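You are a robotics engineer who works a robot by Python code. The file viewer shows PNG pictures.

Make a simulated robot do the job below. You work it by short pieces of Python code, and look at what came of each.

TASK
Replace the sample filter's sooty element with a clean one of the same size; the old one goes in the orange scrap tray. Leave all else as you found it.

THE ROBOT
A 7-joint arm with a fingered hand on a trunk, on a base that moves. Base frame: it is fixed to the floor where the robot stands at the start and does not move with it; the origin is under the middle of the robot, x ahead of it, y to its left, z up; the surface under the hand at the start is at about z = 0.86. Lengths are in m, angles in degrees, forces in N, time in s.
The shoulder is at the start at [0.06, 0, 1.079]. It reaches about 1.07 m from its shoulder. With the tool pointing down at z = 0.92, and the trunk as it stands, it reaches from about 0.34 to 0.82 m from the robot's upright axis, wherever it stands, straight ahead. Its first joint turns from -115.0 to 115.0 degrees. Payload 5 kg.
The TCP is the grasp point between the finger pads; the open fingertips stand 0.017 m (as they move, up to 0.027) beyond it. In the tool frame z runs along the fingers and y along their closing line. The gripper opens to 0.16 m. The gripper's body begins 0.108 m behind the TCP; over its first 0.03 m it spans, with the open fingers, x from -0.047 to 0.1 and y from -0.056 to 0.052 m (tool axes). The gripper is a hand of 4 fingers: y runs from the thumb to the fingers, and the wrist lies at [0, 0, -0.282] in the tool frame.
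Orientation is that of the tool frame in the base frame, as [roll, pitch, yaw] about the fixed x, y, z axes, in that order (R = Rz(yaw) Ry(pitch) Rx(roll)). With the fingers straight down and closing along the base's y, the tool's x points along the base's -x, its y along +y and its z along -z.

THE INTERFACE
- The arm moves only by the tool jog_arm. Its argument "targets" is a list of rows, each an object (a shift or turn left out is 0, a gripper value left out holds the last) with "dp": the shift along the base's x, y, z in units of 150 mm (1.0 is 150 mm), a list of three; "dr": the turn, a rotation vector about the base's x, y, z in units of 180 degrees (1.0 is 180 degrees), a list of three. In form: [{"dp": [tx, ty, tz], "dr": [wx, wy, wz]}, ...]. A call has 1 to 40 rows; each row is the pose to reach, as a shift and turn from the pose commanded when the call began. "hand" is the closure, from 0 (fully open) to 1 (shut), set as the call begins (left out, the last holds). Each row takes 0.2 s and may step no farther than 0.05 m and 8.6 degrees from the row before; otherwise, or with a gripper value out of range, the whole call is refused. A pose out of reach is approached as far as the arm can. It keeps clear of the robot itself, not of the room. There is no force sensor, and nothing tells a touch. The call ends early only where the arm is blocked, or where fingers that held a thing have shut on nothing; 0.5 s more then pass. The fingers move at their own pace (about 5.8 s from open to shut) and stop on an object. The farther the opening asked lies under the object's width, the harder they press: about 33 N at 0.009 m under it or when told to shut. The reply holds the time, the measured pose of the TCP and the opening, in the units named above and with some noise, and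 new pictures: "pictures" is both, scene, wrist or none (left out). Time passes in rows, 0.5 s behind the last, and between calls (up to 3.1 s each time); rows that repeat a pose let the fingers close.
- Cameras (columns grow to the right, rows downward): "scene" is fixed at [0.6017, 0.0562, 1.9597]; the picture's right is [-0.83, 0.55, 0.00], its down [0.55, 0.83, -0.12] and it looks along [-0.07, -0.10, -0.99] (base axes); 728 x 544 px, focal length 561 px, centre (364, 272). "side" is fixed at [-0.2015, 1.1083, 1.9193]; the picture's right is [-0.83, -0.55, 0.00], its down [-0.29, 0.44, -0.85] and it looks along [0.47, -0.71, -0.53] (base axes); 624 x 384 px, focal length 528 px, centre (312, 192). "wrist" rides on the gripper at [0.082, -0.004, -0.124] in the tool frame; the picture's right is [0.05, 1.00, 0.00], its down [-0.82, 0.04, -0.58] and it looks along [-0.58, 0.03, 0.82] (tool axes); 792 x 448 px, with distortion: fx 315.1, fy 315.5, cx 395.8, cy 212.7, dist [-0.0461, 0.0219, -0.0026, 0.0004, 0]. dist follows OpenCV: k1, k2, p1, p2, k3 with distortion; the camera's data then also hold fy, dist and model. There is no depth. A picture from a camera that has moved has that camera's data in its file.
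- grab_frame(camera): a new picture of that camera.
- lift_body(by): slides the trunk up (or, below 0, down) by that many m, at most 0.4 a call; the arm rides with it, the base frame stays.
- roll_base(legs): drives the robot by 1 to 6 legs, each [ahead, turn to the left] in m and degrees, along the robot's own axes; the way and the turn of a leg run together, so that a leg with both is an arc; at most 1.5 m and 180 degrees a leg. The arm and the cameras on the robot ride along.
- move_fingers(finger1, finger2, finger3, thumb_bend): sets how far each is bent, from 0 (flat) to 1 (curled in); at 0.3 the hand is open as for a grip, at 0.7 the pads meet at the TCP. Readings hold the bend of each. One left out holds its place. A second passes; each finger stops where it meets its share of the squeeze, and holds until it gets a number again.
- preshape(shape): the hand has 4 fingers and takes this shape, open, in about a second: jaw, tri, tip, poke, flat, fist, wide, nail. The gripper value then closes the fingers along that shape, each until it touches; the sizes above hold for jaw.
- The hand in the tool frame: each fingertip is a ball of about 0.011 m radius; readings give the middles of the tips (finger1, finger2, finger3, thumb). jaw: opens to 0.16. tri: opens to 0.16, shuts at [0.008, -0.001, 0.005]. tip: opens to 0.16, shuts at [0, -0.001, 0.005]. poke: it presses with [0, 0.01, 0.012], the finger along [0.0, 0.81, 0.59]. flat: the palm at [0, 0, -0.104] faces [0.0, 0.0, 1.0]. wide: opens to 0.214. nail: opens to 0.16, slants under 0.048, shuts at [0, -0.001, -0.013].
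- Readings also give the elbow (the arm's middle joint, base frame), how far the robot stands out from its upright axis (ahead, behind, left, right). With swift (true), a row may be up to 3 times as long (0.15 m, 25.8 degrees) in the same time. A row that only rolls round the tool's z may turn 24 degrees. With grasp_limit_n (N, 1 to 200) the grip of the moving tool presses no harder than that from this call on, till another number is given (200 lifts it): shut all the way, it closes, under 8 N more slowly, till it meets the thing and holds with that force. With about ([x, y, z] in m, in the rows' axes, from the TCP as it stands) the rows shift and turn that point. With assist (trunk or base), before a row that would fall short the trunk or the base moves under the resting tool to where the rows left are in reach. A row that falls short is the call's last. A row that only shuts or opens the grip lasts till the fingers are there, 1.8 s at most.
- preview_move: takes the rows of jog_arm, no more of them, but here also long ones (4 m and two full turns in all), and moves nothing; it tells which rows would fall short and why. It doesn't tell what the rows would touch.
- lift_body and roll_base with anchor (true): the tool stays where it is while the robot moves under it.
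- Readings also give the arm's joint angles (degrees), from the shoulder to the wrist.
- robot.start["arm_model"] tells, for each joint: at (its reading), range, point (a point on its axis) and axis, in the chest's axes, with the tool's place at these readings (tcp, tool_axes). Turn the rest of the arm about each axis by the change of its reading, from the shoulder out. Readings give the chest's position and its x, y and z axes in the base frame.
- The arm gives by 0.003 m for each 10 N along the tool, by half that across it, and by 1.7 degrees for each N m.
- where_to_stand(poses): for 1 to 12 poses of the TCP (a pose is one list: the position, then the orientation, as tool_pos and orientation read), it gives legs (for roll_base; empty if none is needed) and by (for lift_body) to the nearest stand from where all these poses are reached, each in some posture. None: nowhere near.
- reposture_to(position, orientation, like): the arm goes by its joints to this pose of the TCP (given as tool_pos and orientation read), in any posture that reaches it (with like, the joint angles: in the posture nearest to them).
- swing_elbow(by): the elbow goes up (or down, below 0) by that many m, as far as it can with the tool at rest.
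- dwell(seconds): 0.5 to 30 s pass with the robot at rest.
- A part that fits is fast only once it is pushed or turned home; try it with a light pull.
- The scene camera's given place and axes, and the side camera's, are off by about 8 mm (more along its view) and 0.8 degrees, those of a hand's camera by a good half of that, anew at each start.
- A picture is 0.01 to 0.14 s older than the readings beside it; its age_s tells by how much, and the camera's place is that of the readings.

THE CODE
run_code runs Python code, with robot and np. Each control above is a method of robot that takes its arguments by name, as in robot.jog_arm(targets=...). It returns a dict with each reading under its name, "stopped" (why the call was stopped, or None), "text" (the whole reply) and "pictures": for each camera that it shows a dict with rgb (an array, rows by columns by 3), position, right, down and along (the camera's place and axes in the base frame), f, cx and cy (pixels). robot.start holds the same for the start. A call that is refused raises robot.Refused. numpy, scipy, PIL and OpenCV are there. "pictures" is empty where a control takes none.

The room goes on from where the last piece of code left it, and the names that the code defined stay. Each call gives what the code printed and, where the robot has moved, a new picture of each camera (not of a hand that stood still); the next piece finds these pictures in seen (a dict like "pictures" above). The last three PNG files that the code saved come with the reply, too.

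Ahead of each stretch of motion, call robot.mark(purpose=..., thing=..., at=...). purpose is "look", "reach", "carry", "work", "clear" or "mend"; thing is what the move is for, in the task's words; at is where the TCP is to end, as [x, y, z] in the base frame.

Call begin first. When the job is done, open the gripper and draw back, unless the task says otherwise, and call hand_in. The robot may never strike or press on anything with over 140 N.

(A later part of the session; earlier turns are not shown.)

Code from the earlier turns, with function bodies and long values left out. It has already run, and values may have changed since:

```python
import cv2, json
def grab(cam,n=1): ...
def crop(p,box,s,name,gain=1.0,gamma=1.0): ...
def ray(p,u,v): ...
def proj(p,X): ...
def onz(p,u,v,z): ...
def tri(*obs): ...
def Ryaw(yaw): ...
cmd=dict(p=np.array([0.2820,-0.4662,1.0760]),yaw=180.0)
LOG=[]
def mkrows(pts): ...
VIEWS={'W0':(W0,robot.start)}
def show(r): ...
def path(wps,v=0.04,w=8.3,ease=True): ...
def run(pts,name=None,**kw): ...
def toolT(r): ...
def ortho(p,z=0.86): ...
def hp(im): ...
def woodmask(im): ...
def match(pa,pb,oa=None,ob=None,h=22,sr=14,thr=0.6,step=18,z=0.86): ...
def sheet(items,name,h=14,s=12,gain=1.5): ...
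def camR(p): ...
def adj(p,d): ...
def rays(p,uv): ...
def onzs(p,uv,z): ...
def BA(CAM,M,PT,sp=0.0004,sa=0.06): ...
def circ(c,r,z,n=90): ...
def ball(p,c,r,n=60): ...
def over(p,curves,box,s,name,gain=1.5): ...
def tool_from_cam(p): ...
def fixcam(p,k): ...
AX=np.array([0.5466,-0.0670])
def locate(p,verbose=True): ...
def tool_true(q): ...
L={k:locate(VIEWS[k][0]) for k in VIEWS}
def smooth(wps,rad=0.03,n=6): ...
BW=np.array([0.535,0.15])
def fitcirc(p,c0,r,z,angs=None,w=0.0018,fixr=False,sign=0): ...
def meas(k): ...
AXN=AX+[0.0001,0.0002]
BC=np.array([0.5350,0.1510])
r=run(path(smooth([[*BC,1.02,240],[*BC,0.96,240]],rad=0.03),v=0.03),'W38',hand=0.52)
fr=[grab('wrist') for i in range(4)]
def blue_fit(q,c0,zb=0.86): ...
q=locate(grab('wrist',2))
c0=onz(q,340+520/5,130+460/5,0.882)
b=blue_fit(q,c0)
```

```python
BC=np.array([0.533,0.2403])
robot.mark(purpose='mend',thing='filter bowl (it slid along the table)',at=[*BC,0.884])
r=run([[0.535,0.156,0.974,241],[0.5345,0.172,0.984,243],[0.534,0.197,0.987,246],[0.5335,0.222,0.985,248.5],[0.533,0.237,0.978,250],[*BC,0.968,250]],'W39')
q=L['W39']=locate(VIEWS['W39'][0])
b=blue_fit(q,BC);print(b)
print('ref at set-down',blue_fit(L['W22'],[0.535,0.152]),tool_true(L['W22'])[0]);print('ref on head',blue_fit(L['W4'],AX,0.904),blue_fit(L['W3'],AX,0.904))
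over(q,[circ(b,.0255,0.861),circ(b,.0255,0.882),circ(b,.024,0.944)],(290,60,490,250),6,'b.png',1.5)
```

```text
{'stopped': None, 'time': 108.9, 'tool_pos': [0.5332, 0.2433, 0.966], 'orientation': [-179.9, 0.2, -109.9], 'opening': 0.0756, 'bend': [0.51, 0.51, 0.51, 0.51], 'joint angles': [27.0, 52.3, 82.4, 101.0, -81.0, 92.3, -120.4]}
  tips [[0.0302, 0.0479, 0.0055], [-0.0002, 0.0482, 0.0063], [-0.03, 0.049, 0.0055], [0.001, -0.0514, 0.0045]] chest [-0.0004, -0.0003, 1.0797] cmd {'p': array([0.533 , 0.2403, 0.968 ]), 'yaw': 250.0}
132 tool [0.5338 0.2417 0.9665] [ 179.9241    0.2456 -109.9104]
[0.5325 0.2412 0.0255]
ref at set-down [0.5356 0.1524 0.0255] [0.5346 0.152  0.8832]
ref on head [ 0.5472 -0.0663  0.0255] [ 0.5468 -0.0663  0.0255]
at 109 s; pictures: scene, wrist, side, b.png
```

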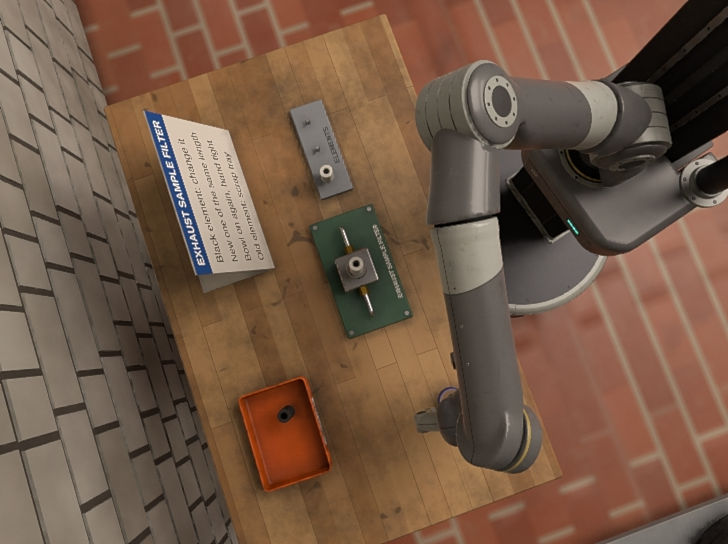

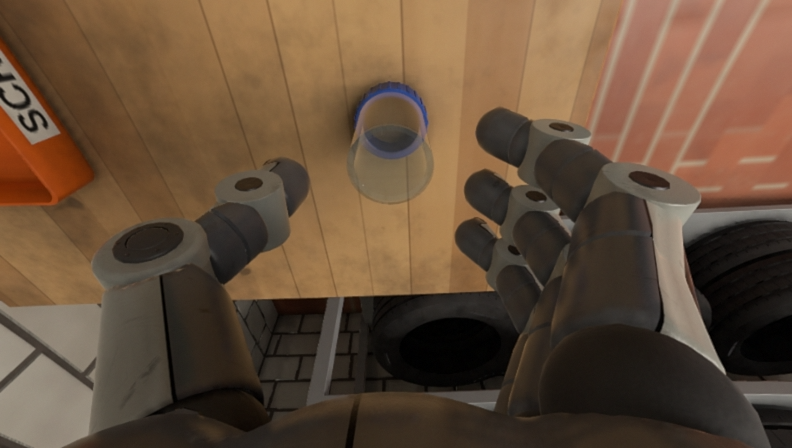

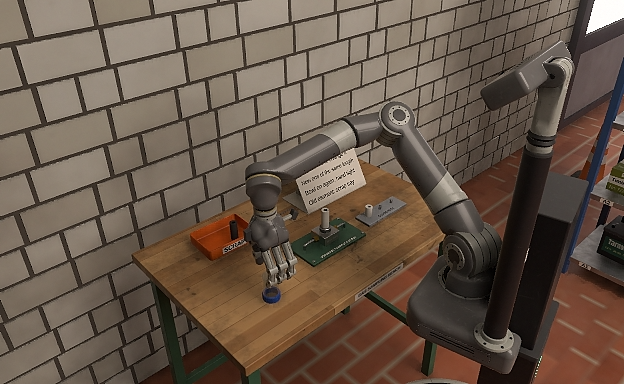

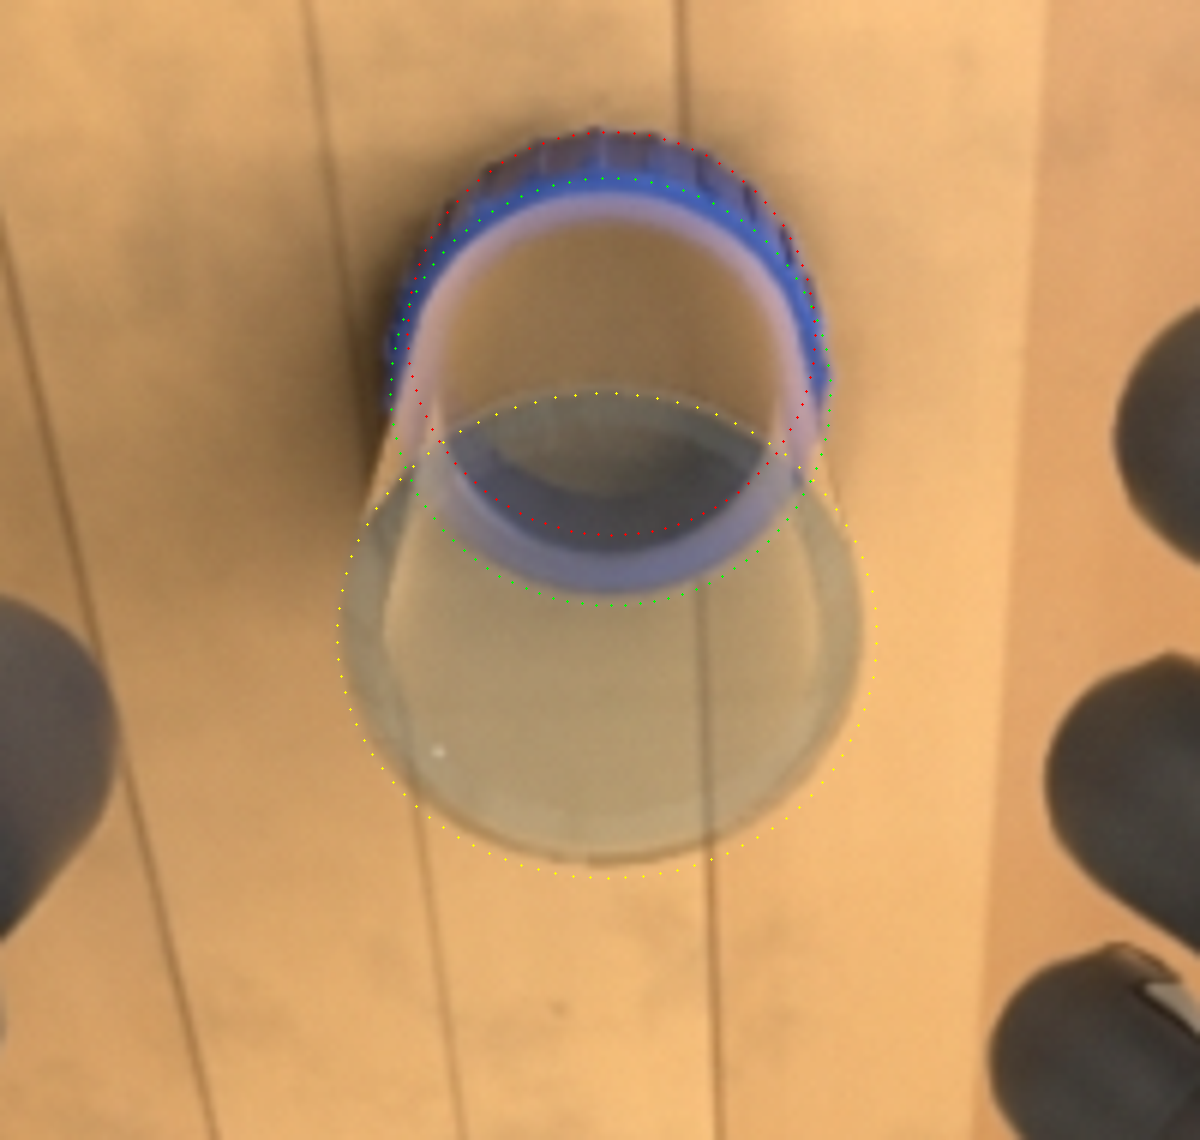

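```python
BC=np.array([0.5322,0.2398])
robot.mark(purpose='reach',thing='filter bowl',at=[*BC,0.884])
r=run(path([[*BC,0.8838,250]],v=0.022),'W40',hand=0.57)
q=L['W40']=locate(VIEWS['W40'][0]);b=blue_fit(q,BC);t,_=tool_true(q);print(b,t)
assert r['stopped'] is None and np.linalg.norm(b[:2]-t[:2])<0.003
r=run([[*BC,0.8838,250]],'W41',hand=1.0)
crop(VIEWS['W40'][0],(200,60,600,400),3,'b.png',1.5)
crop(VIEWS['W41'][0],(200,60,600,400),3,'a.png',1.5)
```

```text
{'stopped': None, 'time': 110.2, 'tool_pos': [0.533, 0.241, 0.884], 'orientation': [-179.9, 0.2, -109.9], 'opening': 0.0685, 'bend': [0.53, 0.53, 0.53, 0.53], 'joint angles': [25.2, 58.1, 76.9, 105.2, -85.2, 84.1, -113.1]}
  tips [[0.0298, 0.0443, 0.0058], [0.0004, 0.0446, 0.0062], [-0.0303, 0.0455, 0.0065], [-0.0006, -0.0468, 0.0042]] chest [-0.0003, -0.0004, 1.0795] cmd {'p': array([0.5322, 0.2398, 0.8838]), 'yaw': 250.0}
62 tool [0.5322 0.2415 0.8842] [ 179.9546    0.124  -109.964 ]
[0.5324 0.2412 0.0255] [0.5322 0.2415 0.8842]
{'stopped': None, 'time': 113.5, 'tool_pos': [0.5332, 0.2408, 0.8842], 'orientation': [-179.9, 0.3, -109.9], 'opening': 0.0316, 'bend': [0.7, 0.59, 0.68, 0.59], 'joint angles': [25.3, 58.1, 76.9, 105.2, -85.3, 84.1, -113.1]}
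  tips [[0.0303, 0.0101, 0.0061], [0.0002, 0.0315, 0.0059], [-0.0293, 0.0139, 0.0058], [-0.0004, -0.0342, 0.0041]] chest [-0.0003, -0.0004, 1.0794] cmd {'p': array([0.5322, 0.2398, 0.8838]), 'yaw': 250.0}
at 114 s; pictures: scene, wrist, side, b.png, a.png
```

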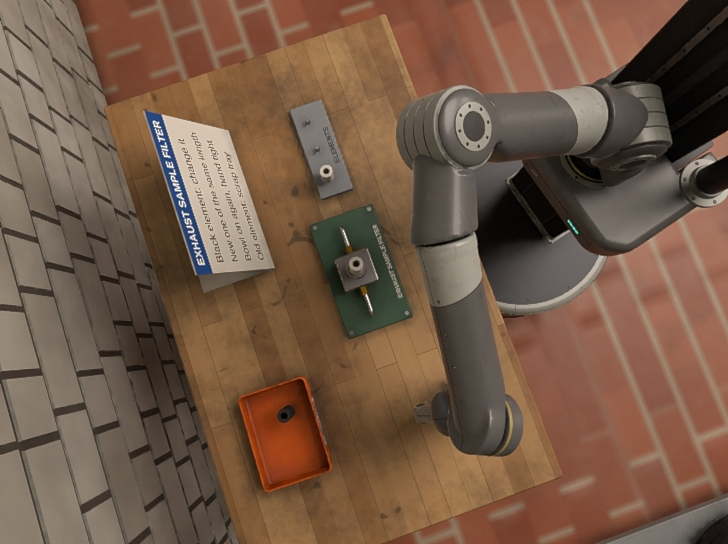

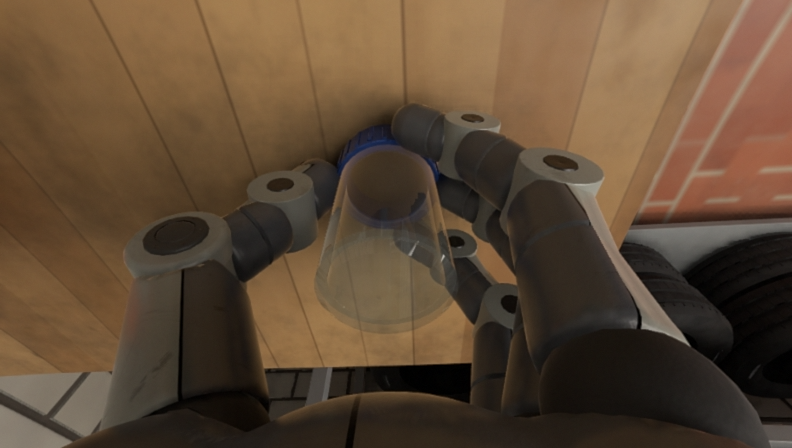

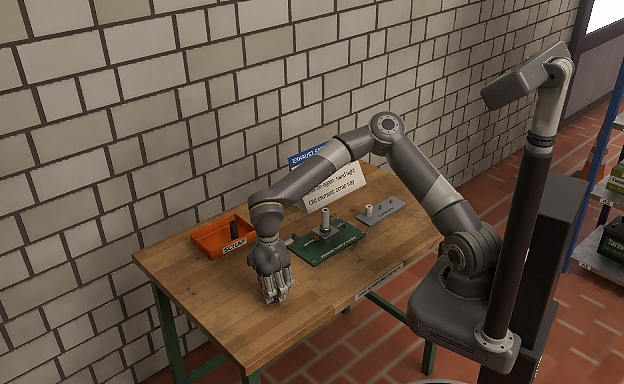

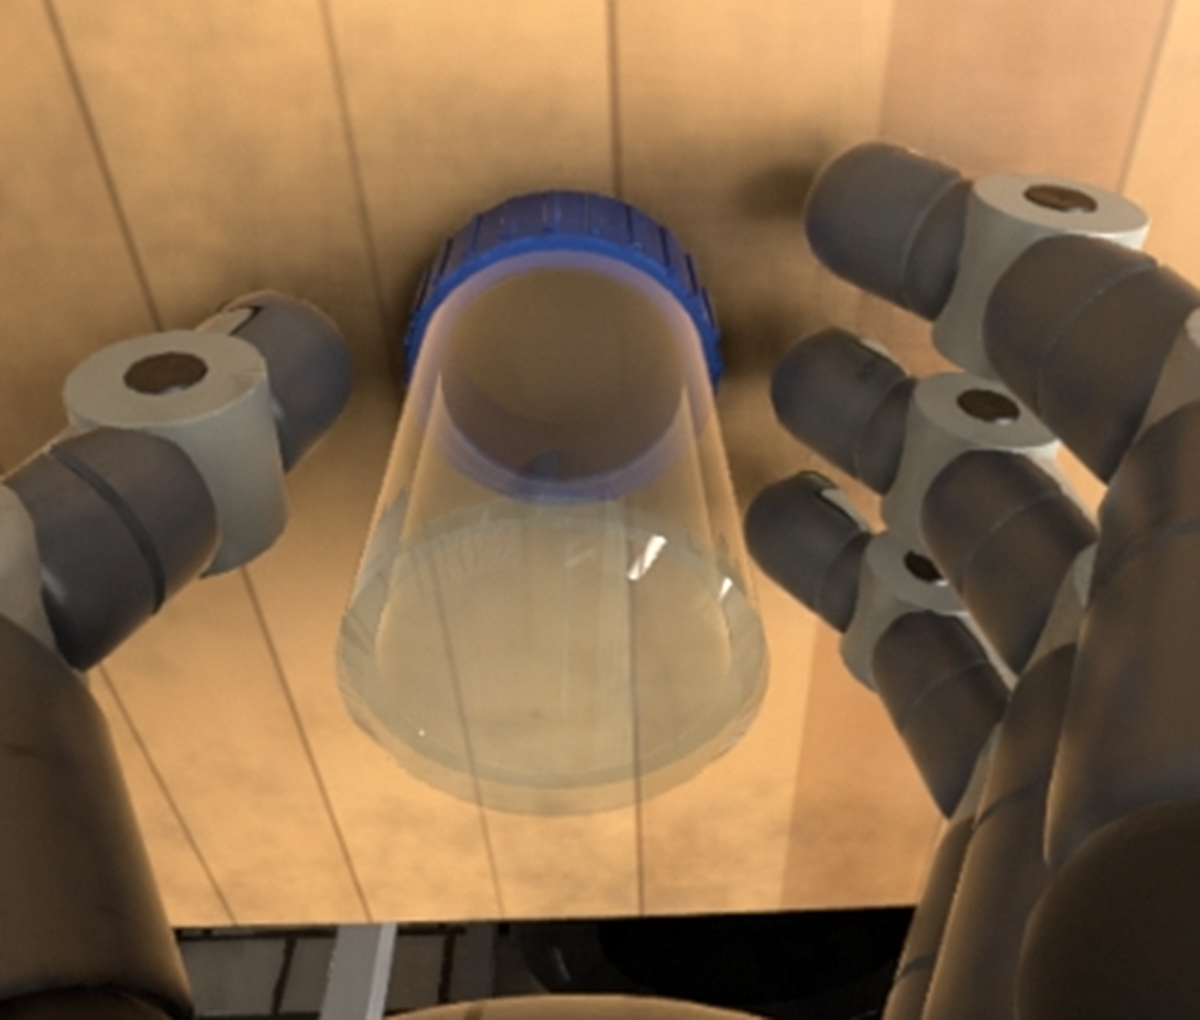

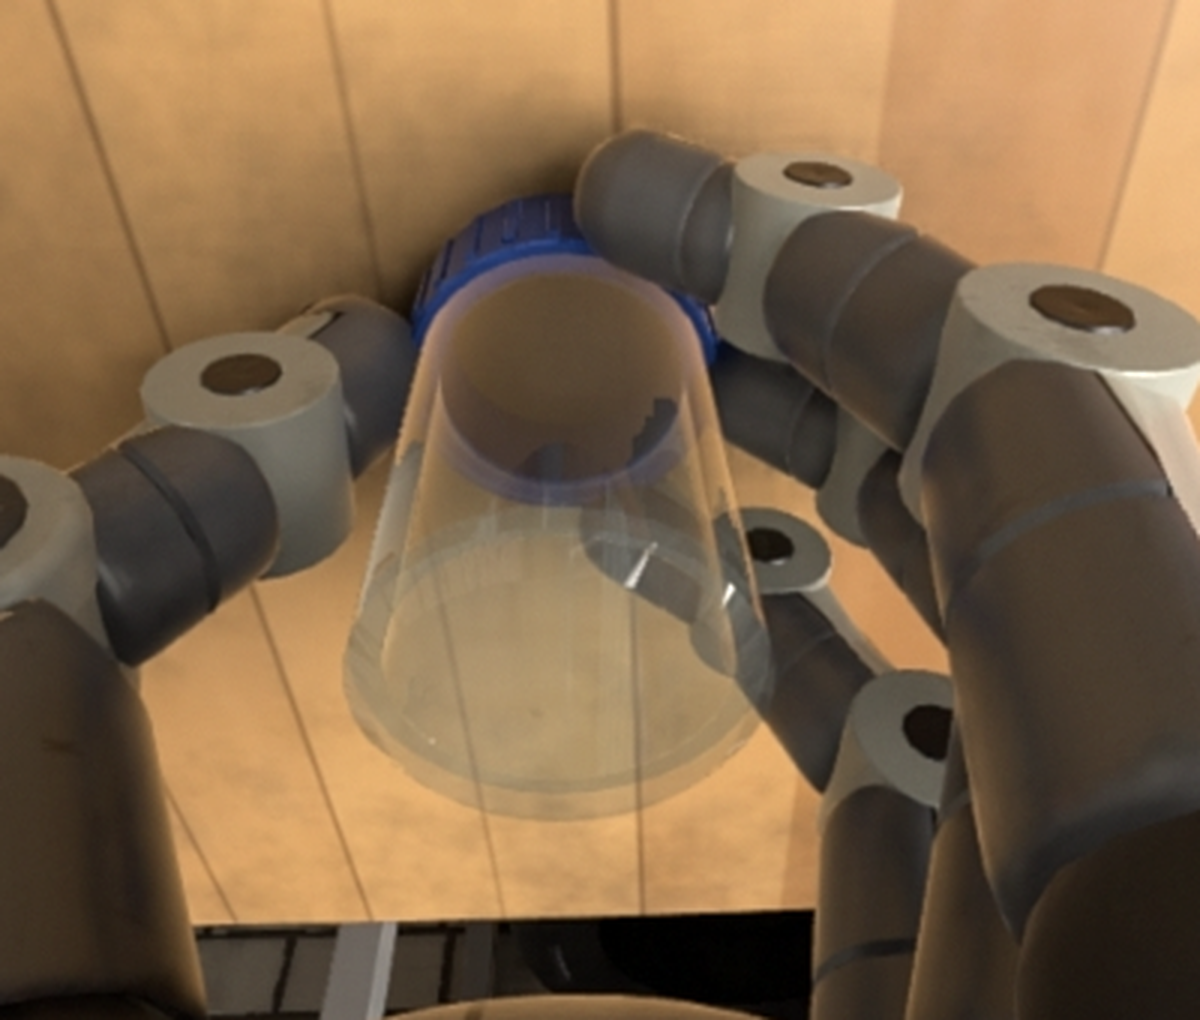

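```python
robot.mark(purpose='carry',thing='filter bowl',at=[*AX,0.937])
AXB=np.array([0.5464,-0.0672])
pts=path(smooth([[*BC,0.99,250],[0.542,0.03,1.045,254],[*AXB,1.045,256],[*AXB,1.018,258]],rad=[0.06,0.05,0.02]),v=0.038)
r=run(pts,'W42')
q=L['W42']=locate(VIEWS['W42'][0]);t,_=tool_true(q)
crop(VIEWS['W42'][0],(200,60,600,400),3,'b.png',1.5)
assert r['stopped'] is None and np.linalg.norm(t[:2]-AX)<0.003 and 0.028<r['opening']<0.036
r=run(path([[*AXB,0.948,268]],v=0.016),'W43')
q=L['W43']=locate(VIEWS['W43'][0])
crop(VIEWS['W43'][0],(200,60,600,400),3,'a.png',1.5)
```

```text
{'stopped': None, 'time': 116.5, 'tool_pos': [0.5485, -0.0664, 1.0188], 'orientation': [179.8, 0.4, -102.1], 'opening': 0.0305, 'bend': [0.7, 0.59, 0.68, 0.59], 'joint angles': [68.6, 49.9, 91.6, 104.5, -80.2, 98.3, -164.4]}
  tips [[0.0304, 0.0092, 0.0061], [0.0002, 0.0315, 0.0059], [-0.0293, 0.0139, 0.0058], [0.0001, -0.0349, 0.0035]] chest [0.0002, 0.0004, 1.0796] cmd {'p': array([ 0.5464, -0.0672,  1.018 ]), 'yaw': 258.0}
328 tool [ 0.5476 -0.0666  1.0178] [ 179.7374    0.3857 -102.1012]
{'stopped': None, 'time': 118.2, 'tool_pos': [0.547, -0.0683, 0.9478], 'orientation': [179.9, 0.1, -91.9], 'opening': 0.0309, 'bend': [0.7, 0.59, 0.69, 0.59], 'joint angles': [67.1, 54.9, 87.1, 109.5, -84.3, 91.6, -167.8]}
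  tips [[0.0298, 0.0108, 0.0065], [0.0002, 0.0315, 0.0059], [-0.0293, 0.0139, 0.0058], [0.0001, -0.0349, 0.0035]] chest [0.0002, 0.0006, 1.0792] cmd {'p': array([ 0.5464, -0.0672,  0.948 ]), 'yaw': 268.0}
164 tool [ 0.5468 -0.0672  0.9479] [179.8557  -0.0056 -91.9015]
at 118 s; pictures: scene, wrist, side, b.png, a.png
```

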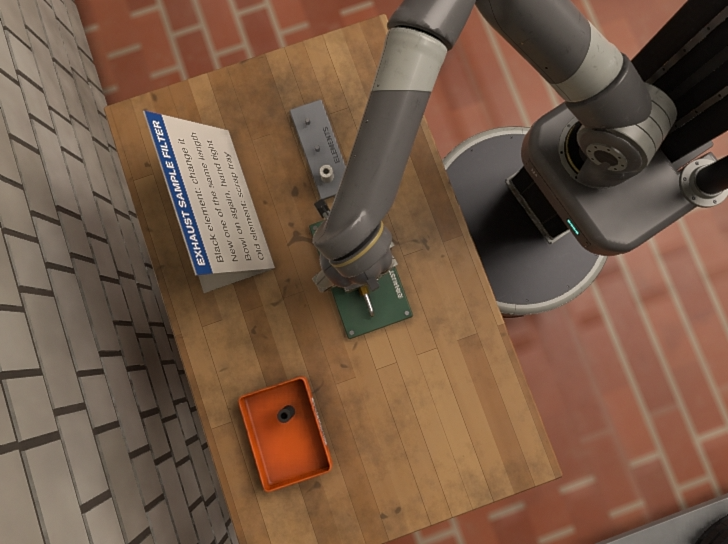

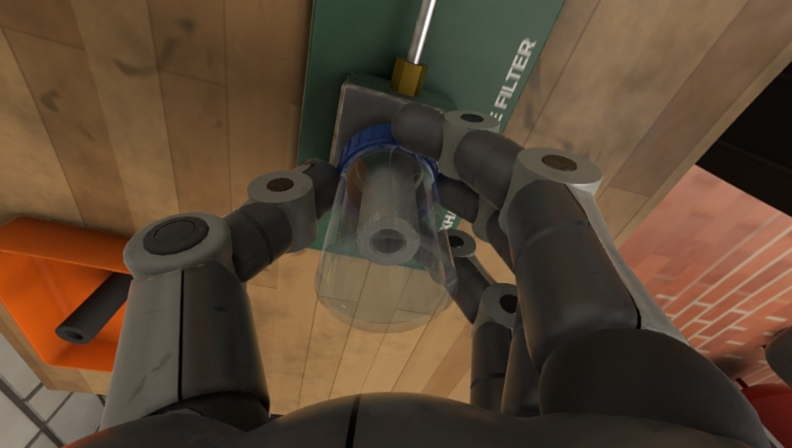

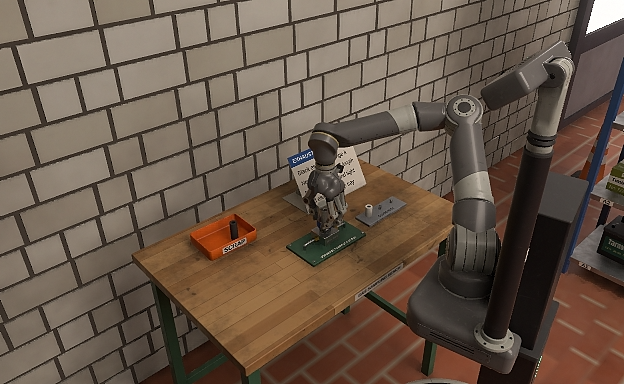

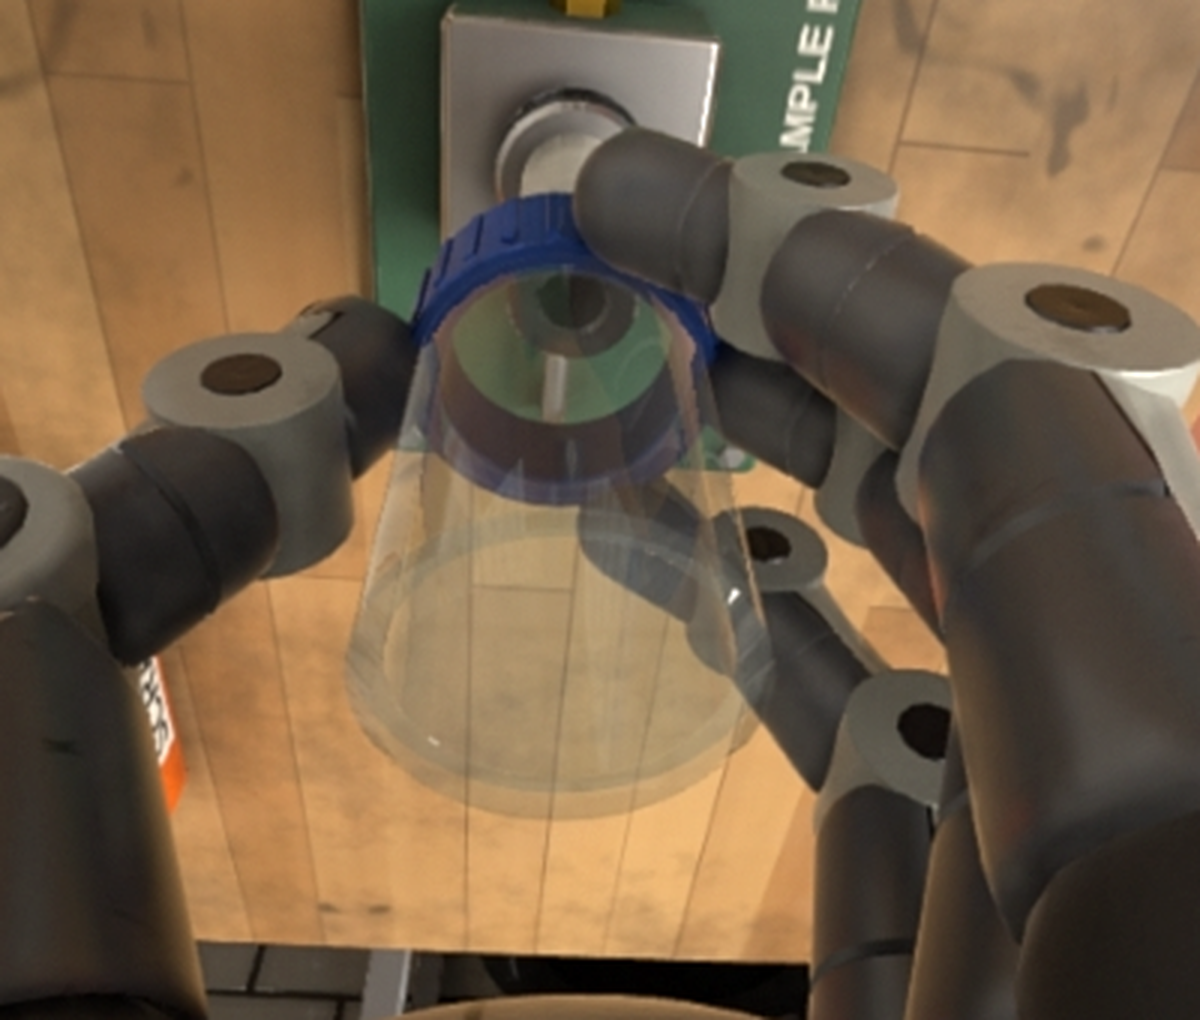

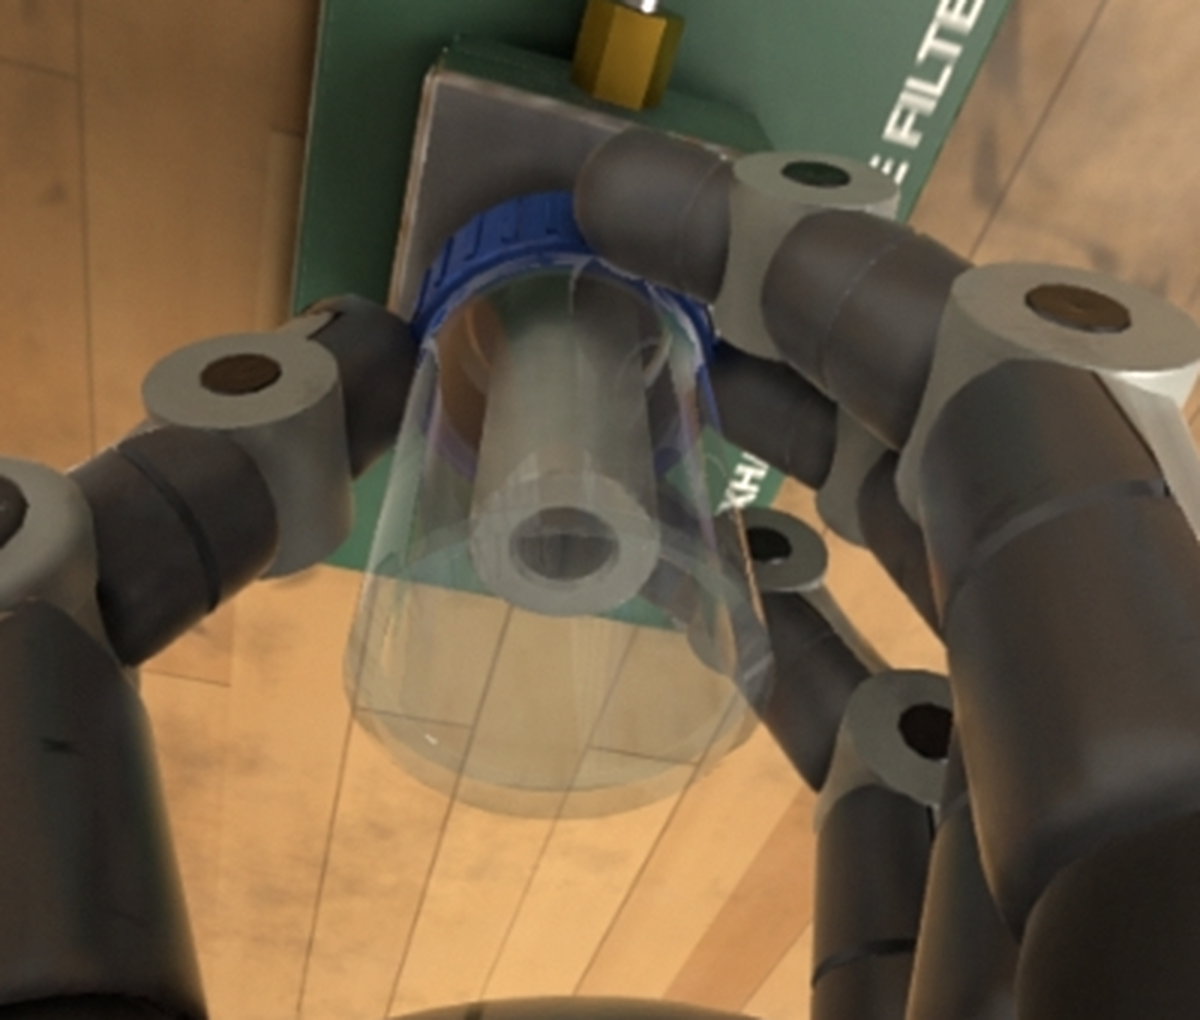

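```python
AXB=np.array([0.5461,-0.0671])
robot.mark(purpose='work',thing='filter bowl (screw on)',at=[*AX,0.935])
r=run([[*AXB,z,269] for z in (0.944,0.940,0.937,0.9345)],'W44')
q=L['W44']=locate(VIEWS['W44'][0]);t,_=tool_true(q)
crop(VIEWS['W44'][0],(200,60,600,400),3,'b.png',1.5)
assert r['stopped'] is None and t[2]<0.939
AXB=np.array([0.5465,-0.0671])
r=run(path([[*AXB,0.9322,-96]],w=16),'W45')
q=L['W45']=locate(VIEWS['W45'][0])
crop(VIEWS['W45'][0],(200,60,600,400),3,'a.png',1.5)
```

```text
{'stopped': None, 'time': 119.5, 'tool_pos': [0.5459, -0.0678, 0.937], 'orientation': [179.9, -0.1, -91.1], 'opening': 0.0314, 'bend': [0.7, 0.59, 0.69, 0.59], 'joint angles': [66.8, 55.6, 86.1, 110.3, -84.8, 90.3, -167.5]}
  tips [[0.0293, 0.0092, 0.0058], [0.0002, 0.0315, 0.0059], [-0.0301, 0.0131, 0.0057], [0.0001, -0.0349, 0.0035]] chest [0.0, 0.0005, 1.0793] cmd {'p': array([ 0.5461, -0.0671,  0.9345]), 'yaw': 269.0}
138 tool [ 0.5457 -0.0671  0.9362] [179.8183   0.0559 -91.0955]
{'stopped': None, 'time': 125.0, 'tool_pos': [0.546, -0.0676, 0.9352], 'orientation': [-179.8, 0.2, -95.8], 'opening': 0.0315, 'bend': [0.7, 0.6, 0.69, 0.59], 'joint angles': [32.6, 20.7, 29.0, 110.5, -28.6, 60.5, 172.1]}
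  tips [[0.0293, 0.0092, 0.0058], [0.0002, 0.0315, 0.0059], [-0.0299, 0.0136, 0.0053], [0.0003, -0.0342, 0.0038]] chest [0.0007, -0.0003, 1.0783] cmd {'p': array([ 0.5465, -0.0671,  0.9322]), 'yaw': -96.0}
190 tool [ 0.5457 -0.0671  0.9343] [-179.8323    0.2276  -95.8631]
at 125 s; pictures: scene, wrist, side, b.png, a.png
```

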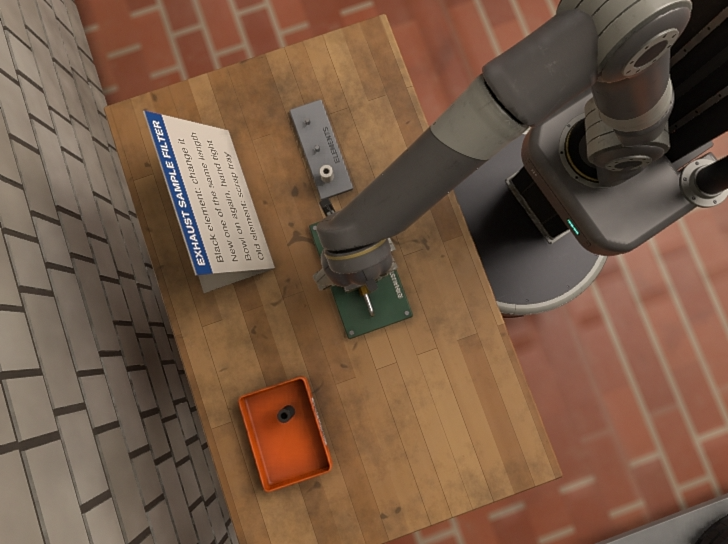

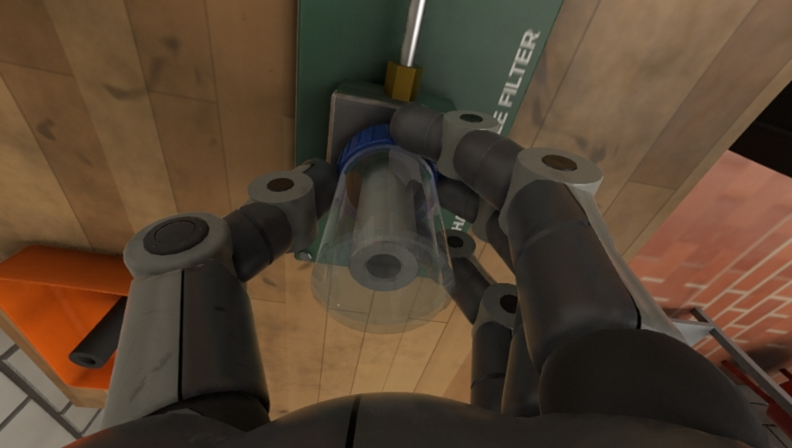

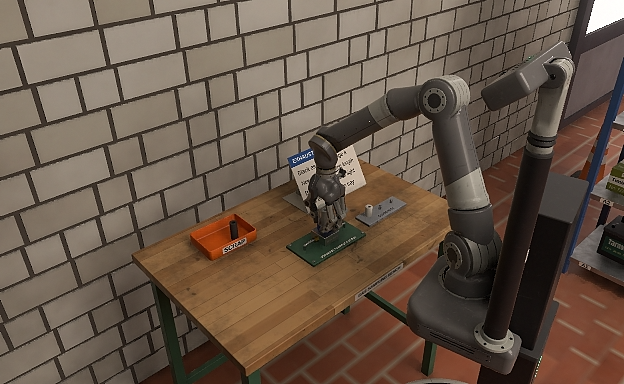

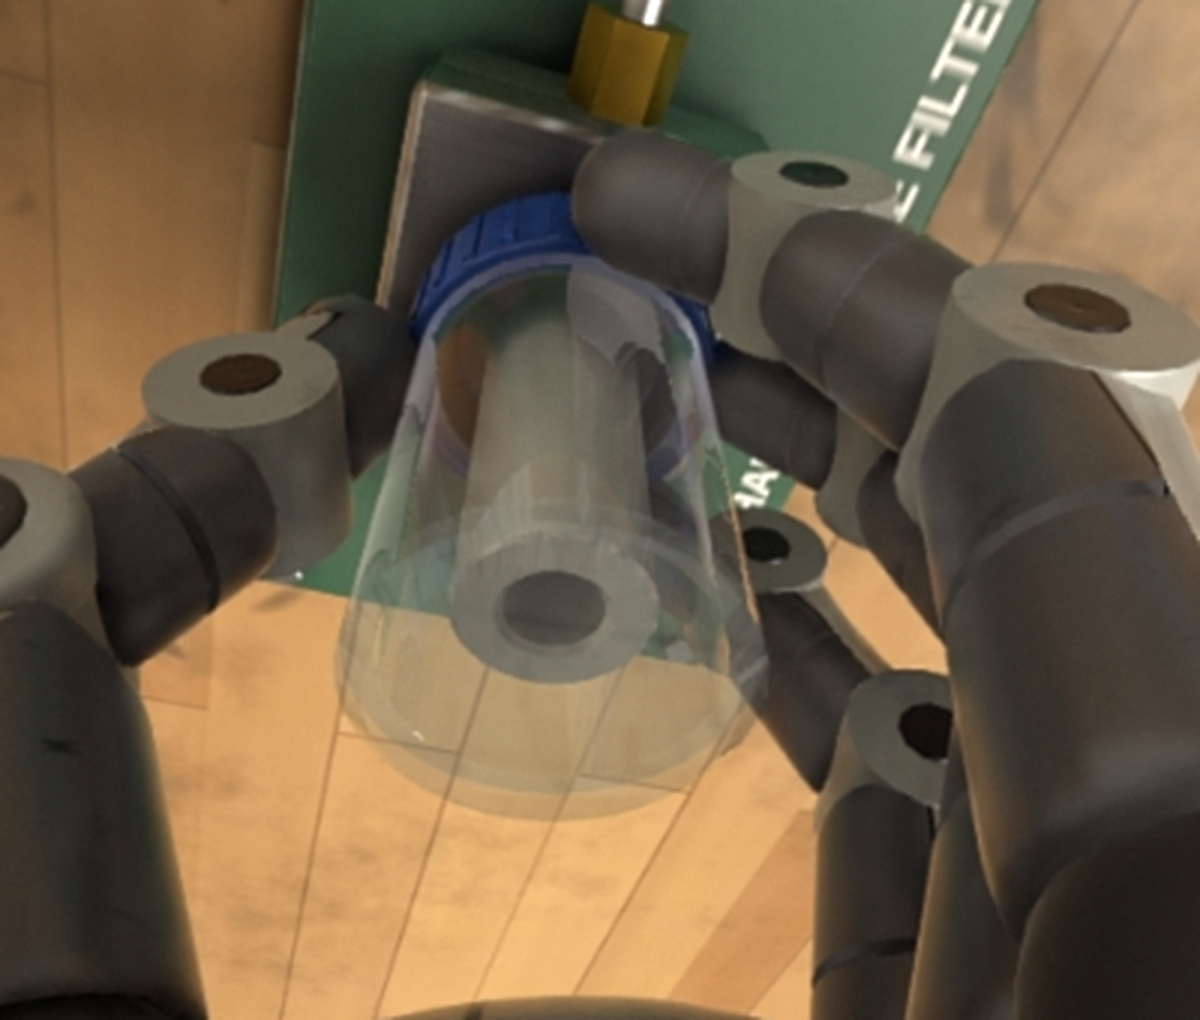

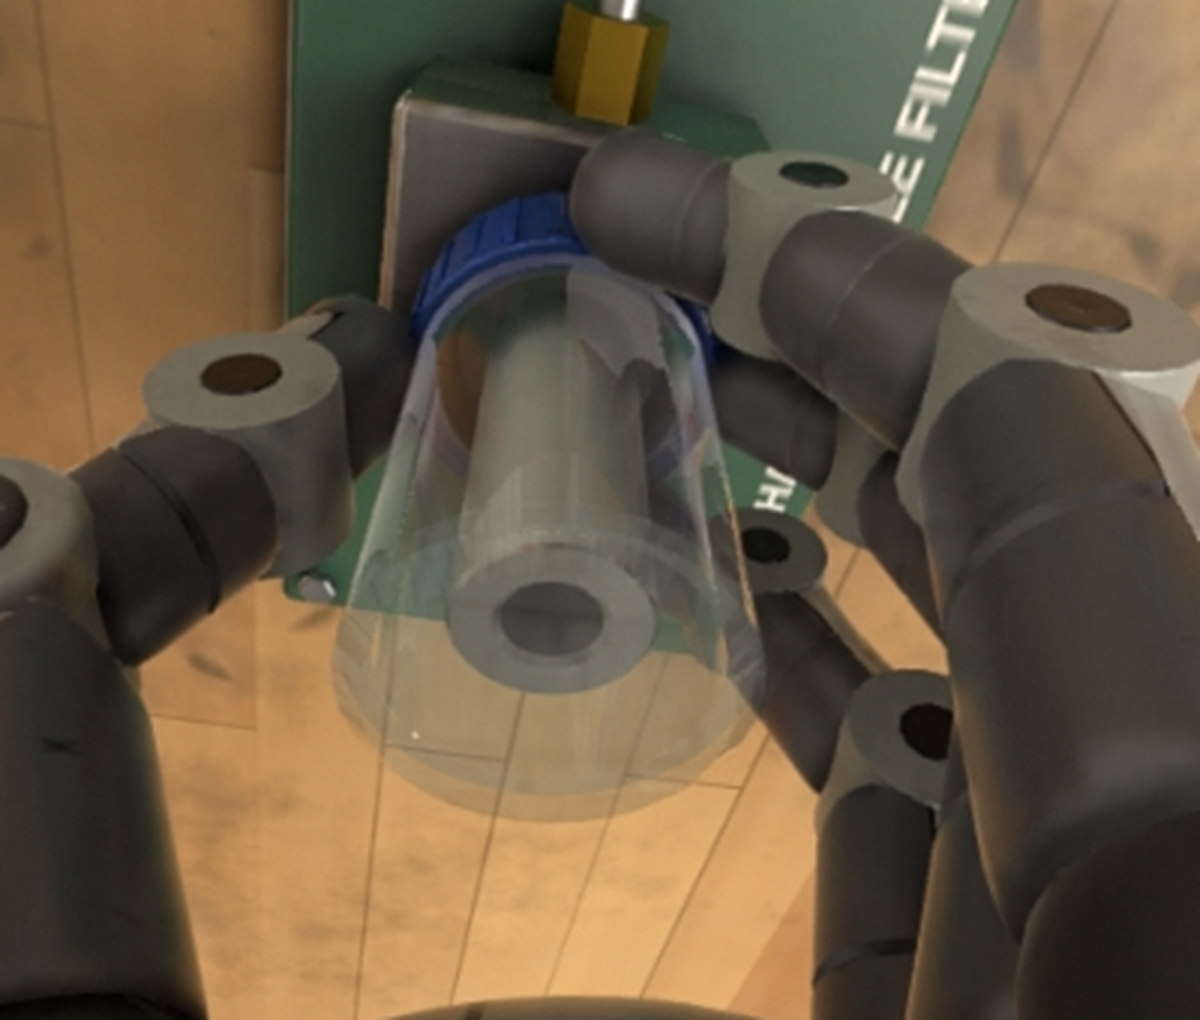

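```python
def regrip(z,name):
    r=run([[*AXB,z,cmd['yaw']]]*4,hand=0.6)
    assert r['opening']>0.052
    r=run(path([[*AXB,z,270]],w=23),name+'o')
    assert r['stopped'] is None
    L[name+'o']=locate(VIEWS[name+'o'][0])
    r=run([[*AXB,z,270]],name+'g',hand=1.0)
    L[name+'g']=locate(VIEWS[name+'g'][0])
    return r
robot.mark(purpose='work',thing='filter bowl (regrip and screw on)',at=[*AX,0.930])
regrip(0.934,'W46')
r=run(path([[*AXB,0.9312,-98]],w=16),'W47');L['W47']=locate(VIEWS['W47'][0])
assert r['stopped'] is None
regrip(0.932,'W48')
r=run(path([[*AXB,0.9292,-98]],w=16),'W49');L['W49']=locate(VIEWS['W49'][0])
crop(VIEWS['W48g'][0],(300,80,480,260),6,'b.png',1.8)
crop(VIEWS['W49'][0],(300,80,480,260),6,'a.png',1.8)
```

```text
{'stopped': None, 'time': 126.3, 'tool_pos': [0.5471, -0.0663, 0.9337], 'orientation': [-179.8, 0.1, -95.8], 'opening': 0.0681, 'bend': [0.53, 0.53, 0.53, 0.53], 'joint angles': [32.4, 20.7, 28.9, 110.7, -28.6, 60.2, 172.4]}
  tips [[0.0299, 0.0456, 0.0056], [0.0006, 0.0444, 0.0057], [-0.0295, 0.0443, 0.0058], [-0.0005, -0.0455, 0.0043]] chest [-0.0007, -0.0007, 1.0796] cmd {'p': array([ 0.5465, -0.0671,  0.934 ]), 'yaw': -96.0}
{'stopped': None, 'time': 130.2, 'tool_pos': [0.5469, -0.0663, 0.9338], 'orientation': [-179.7, 0.1, -89.9], 'opening': 0.0652, 'bend': [0.54, 0.54, 0.54, 0.54], 'joint angles': [66.6, 53.6, 84.4, 110.7, -82.2, 87.2, -168.3]}
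  tips [[0.0297, 0.0437, 0.0053], [0.0005, 0.0428, 0.0064], [-0.03, 0.0428, 0.0057], [0.0007, -0.0446, 0.0042]] chest [-0.0008, -0.0007, 1.0801] cmd {'p': array([ 0.5465, -0.0671,  0.934 ]), 'yaw': 270.0}
143 tool [ 0.546  -0.0657  0.9337] [-179.8018    0.0392  -89.9111]
{'stopped': None, 'time': 133.8, 'tool_pos': [0.5466, -0.0662, 0.9332], 'orientation': [179.9, 0.0, -90.1], 'opening': 0.0304, 'bend': [0.69, 0.59, 0.7, 0.59], 'joint angles': [66.5, 53.5, 84.2, 110.6, -82.0, 87.4, -168.2]}
  tips [[0.0305, 0.0129, 0.0063], [0.0008, 0.0326, 0.0062], [-0.0304, 0.0125, 0.0065], [0.0, -0.0335, 0.0045]] chest [-0.0005, -0.0007, 1.0801] cmd {'p': array([ 0.5465, -0.0671,  0.934 ]), 'yaw': 270.0}
123 tool [ 0.5458 -0.0659  0.9328] [179.9088   0.0711 -90.1887]
{'stopped': None, 'time': 139.2, 'tool_pos': [0.5464, -0.0667, 0.9319], 'orientation': [179.8, 0.0, -98.2], 'opening': 0.0305, 'bend': [0.69, 0.59, 0.7, 0.59], 'joint angles': [27.4, 20.2, 23.1, 110.5, -26.2, 60.1, 172.8]}
  tips [[0.0305, 0.0129, 0.0063], [0.0008, 0.0326, 0.0062], [-0.0304, 0.0125, 0.0065], [0.0002, -0.034, 0.0027]] chest [-0.0006, -0.0006, 1.0799] cmd {'p': array([ 0.5465, -0.0671,  0.9312]), 'yaw': -98.0}
195 tool [ 0.5461 -0.0659  0.9311] [179.7561   0.017  -98.2251]
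{'stopped': None, 'time': 141.5, 'tool_pos': [0.5461, -0.0659, 0.9327], 'orientation': [180.0, -0.1, -98.0], 'opening': 0.0643, 'bend': [0.54, 0.54, 0.54, 0.54], 'joint angles': [27.5, 20.1, 23.3, 110.7, -26.2, 59.8, 172.9]}
  tips [[0.0296, 0.0426, 0.0063], [0.0, 0.043, 0.0073], [-0.0304, 0.0431, 0.0058], [0.0005, -0.0447, 0.0041]] chest [-0.0006, -0.0007, 1.0799] cmd {'p': array([ 0.5465, -0.0671,  0.932 ]), 'yaw': -98.0}
{'stopped': None, 'time': 145.4, 'tool_pos': [0.5466, -0.0672, 0.9315], 'orientation': [179.9, 0.2, -89.9], 'opening': 0.0643, 'bend': [0.54, 0.54, 0.54, 0.54], 'joint angles': [66.2, 51.2, 82.3, 110.5, -79.0, 84.7, -169.0]}
  tips [[0.0296, 0.0426, 0.0063], [0.0, 0.043, 0.0073], [-0.0304, 0.0431, 0.0058], [0.0005, -0.0447, 0.0041]] chest [-0.0007, -0.0011, 1.0795] cmd {'p': array([ 0.5465, -0.0671,  0.932 ]), 'yaw': 270.0}
142 tool [ 0.5465 -0.0667  0.9319] [-179.936     0.2261  -89.8913]
{'stopped': None, 'time': 149.1, 'tool_pos': [0.5467, -0.0666, 0.9316], 'orientation': [179.9, 0.2, -90.2], 'opening': 0.0318, 'bend': [0.68, 0.59, 0.7, 0.59], 'joint angles': [66.0, 51.2, 82.2, 110.5, -78.9, 84.7, -168.7]}
  tips [[0.0303, 0.0151, 0.0058], [0.0005, 0.0327, 0.0066], [-0.0301, 0.0113, 0.0064], [-0.0003, -0.0344, 0.0043]] chest [-0.0006, -0.0007, 1.0795] cmd {'p': array([ 0.5465, -0.0671,  0.932 ]), 'yaw': 270.0}
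120 tool [ 0.5466 -0.0662  0.9311] [179.9706   0.1896 -90.2801]
{'stopped': None, 'time': 154.4, 'tool_pos': [0.5476, -0.0669, 0.9295], 'orientation': [179.9, 0.0, -98.3], 'opening': 0.0316, 'bend': [0.68, 0.59, 0.7, 0.59], 'joint angles': [27.7, 20.4, 23.4, 110.5, -26.2, 59.9, 173.0]}
  tips [[0.0303, 0.0151, 0.0058], [0.0005, 0.0327, 0.0066], [-0.0301, 0.0113, 0.0064], [-0.0003, -0.0344, 0.0043]] chest [-0.0004, -0.0004, 1.0794] cmd {'p': array([ 0.5465, -0.0671,  0.9292]), 'yaw': -98.0}
186 tool [ 0.5469 -0.0663  0.9294] [179.8277   0.0675 -98.3156]
at 154 s; pictures: scene, wrist, side, b.png, a.png
```

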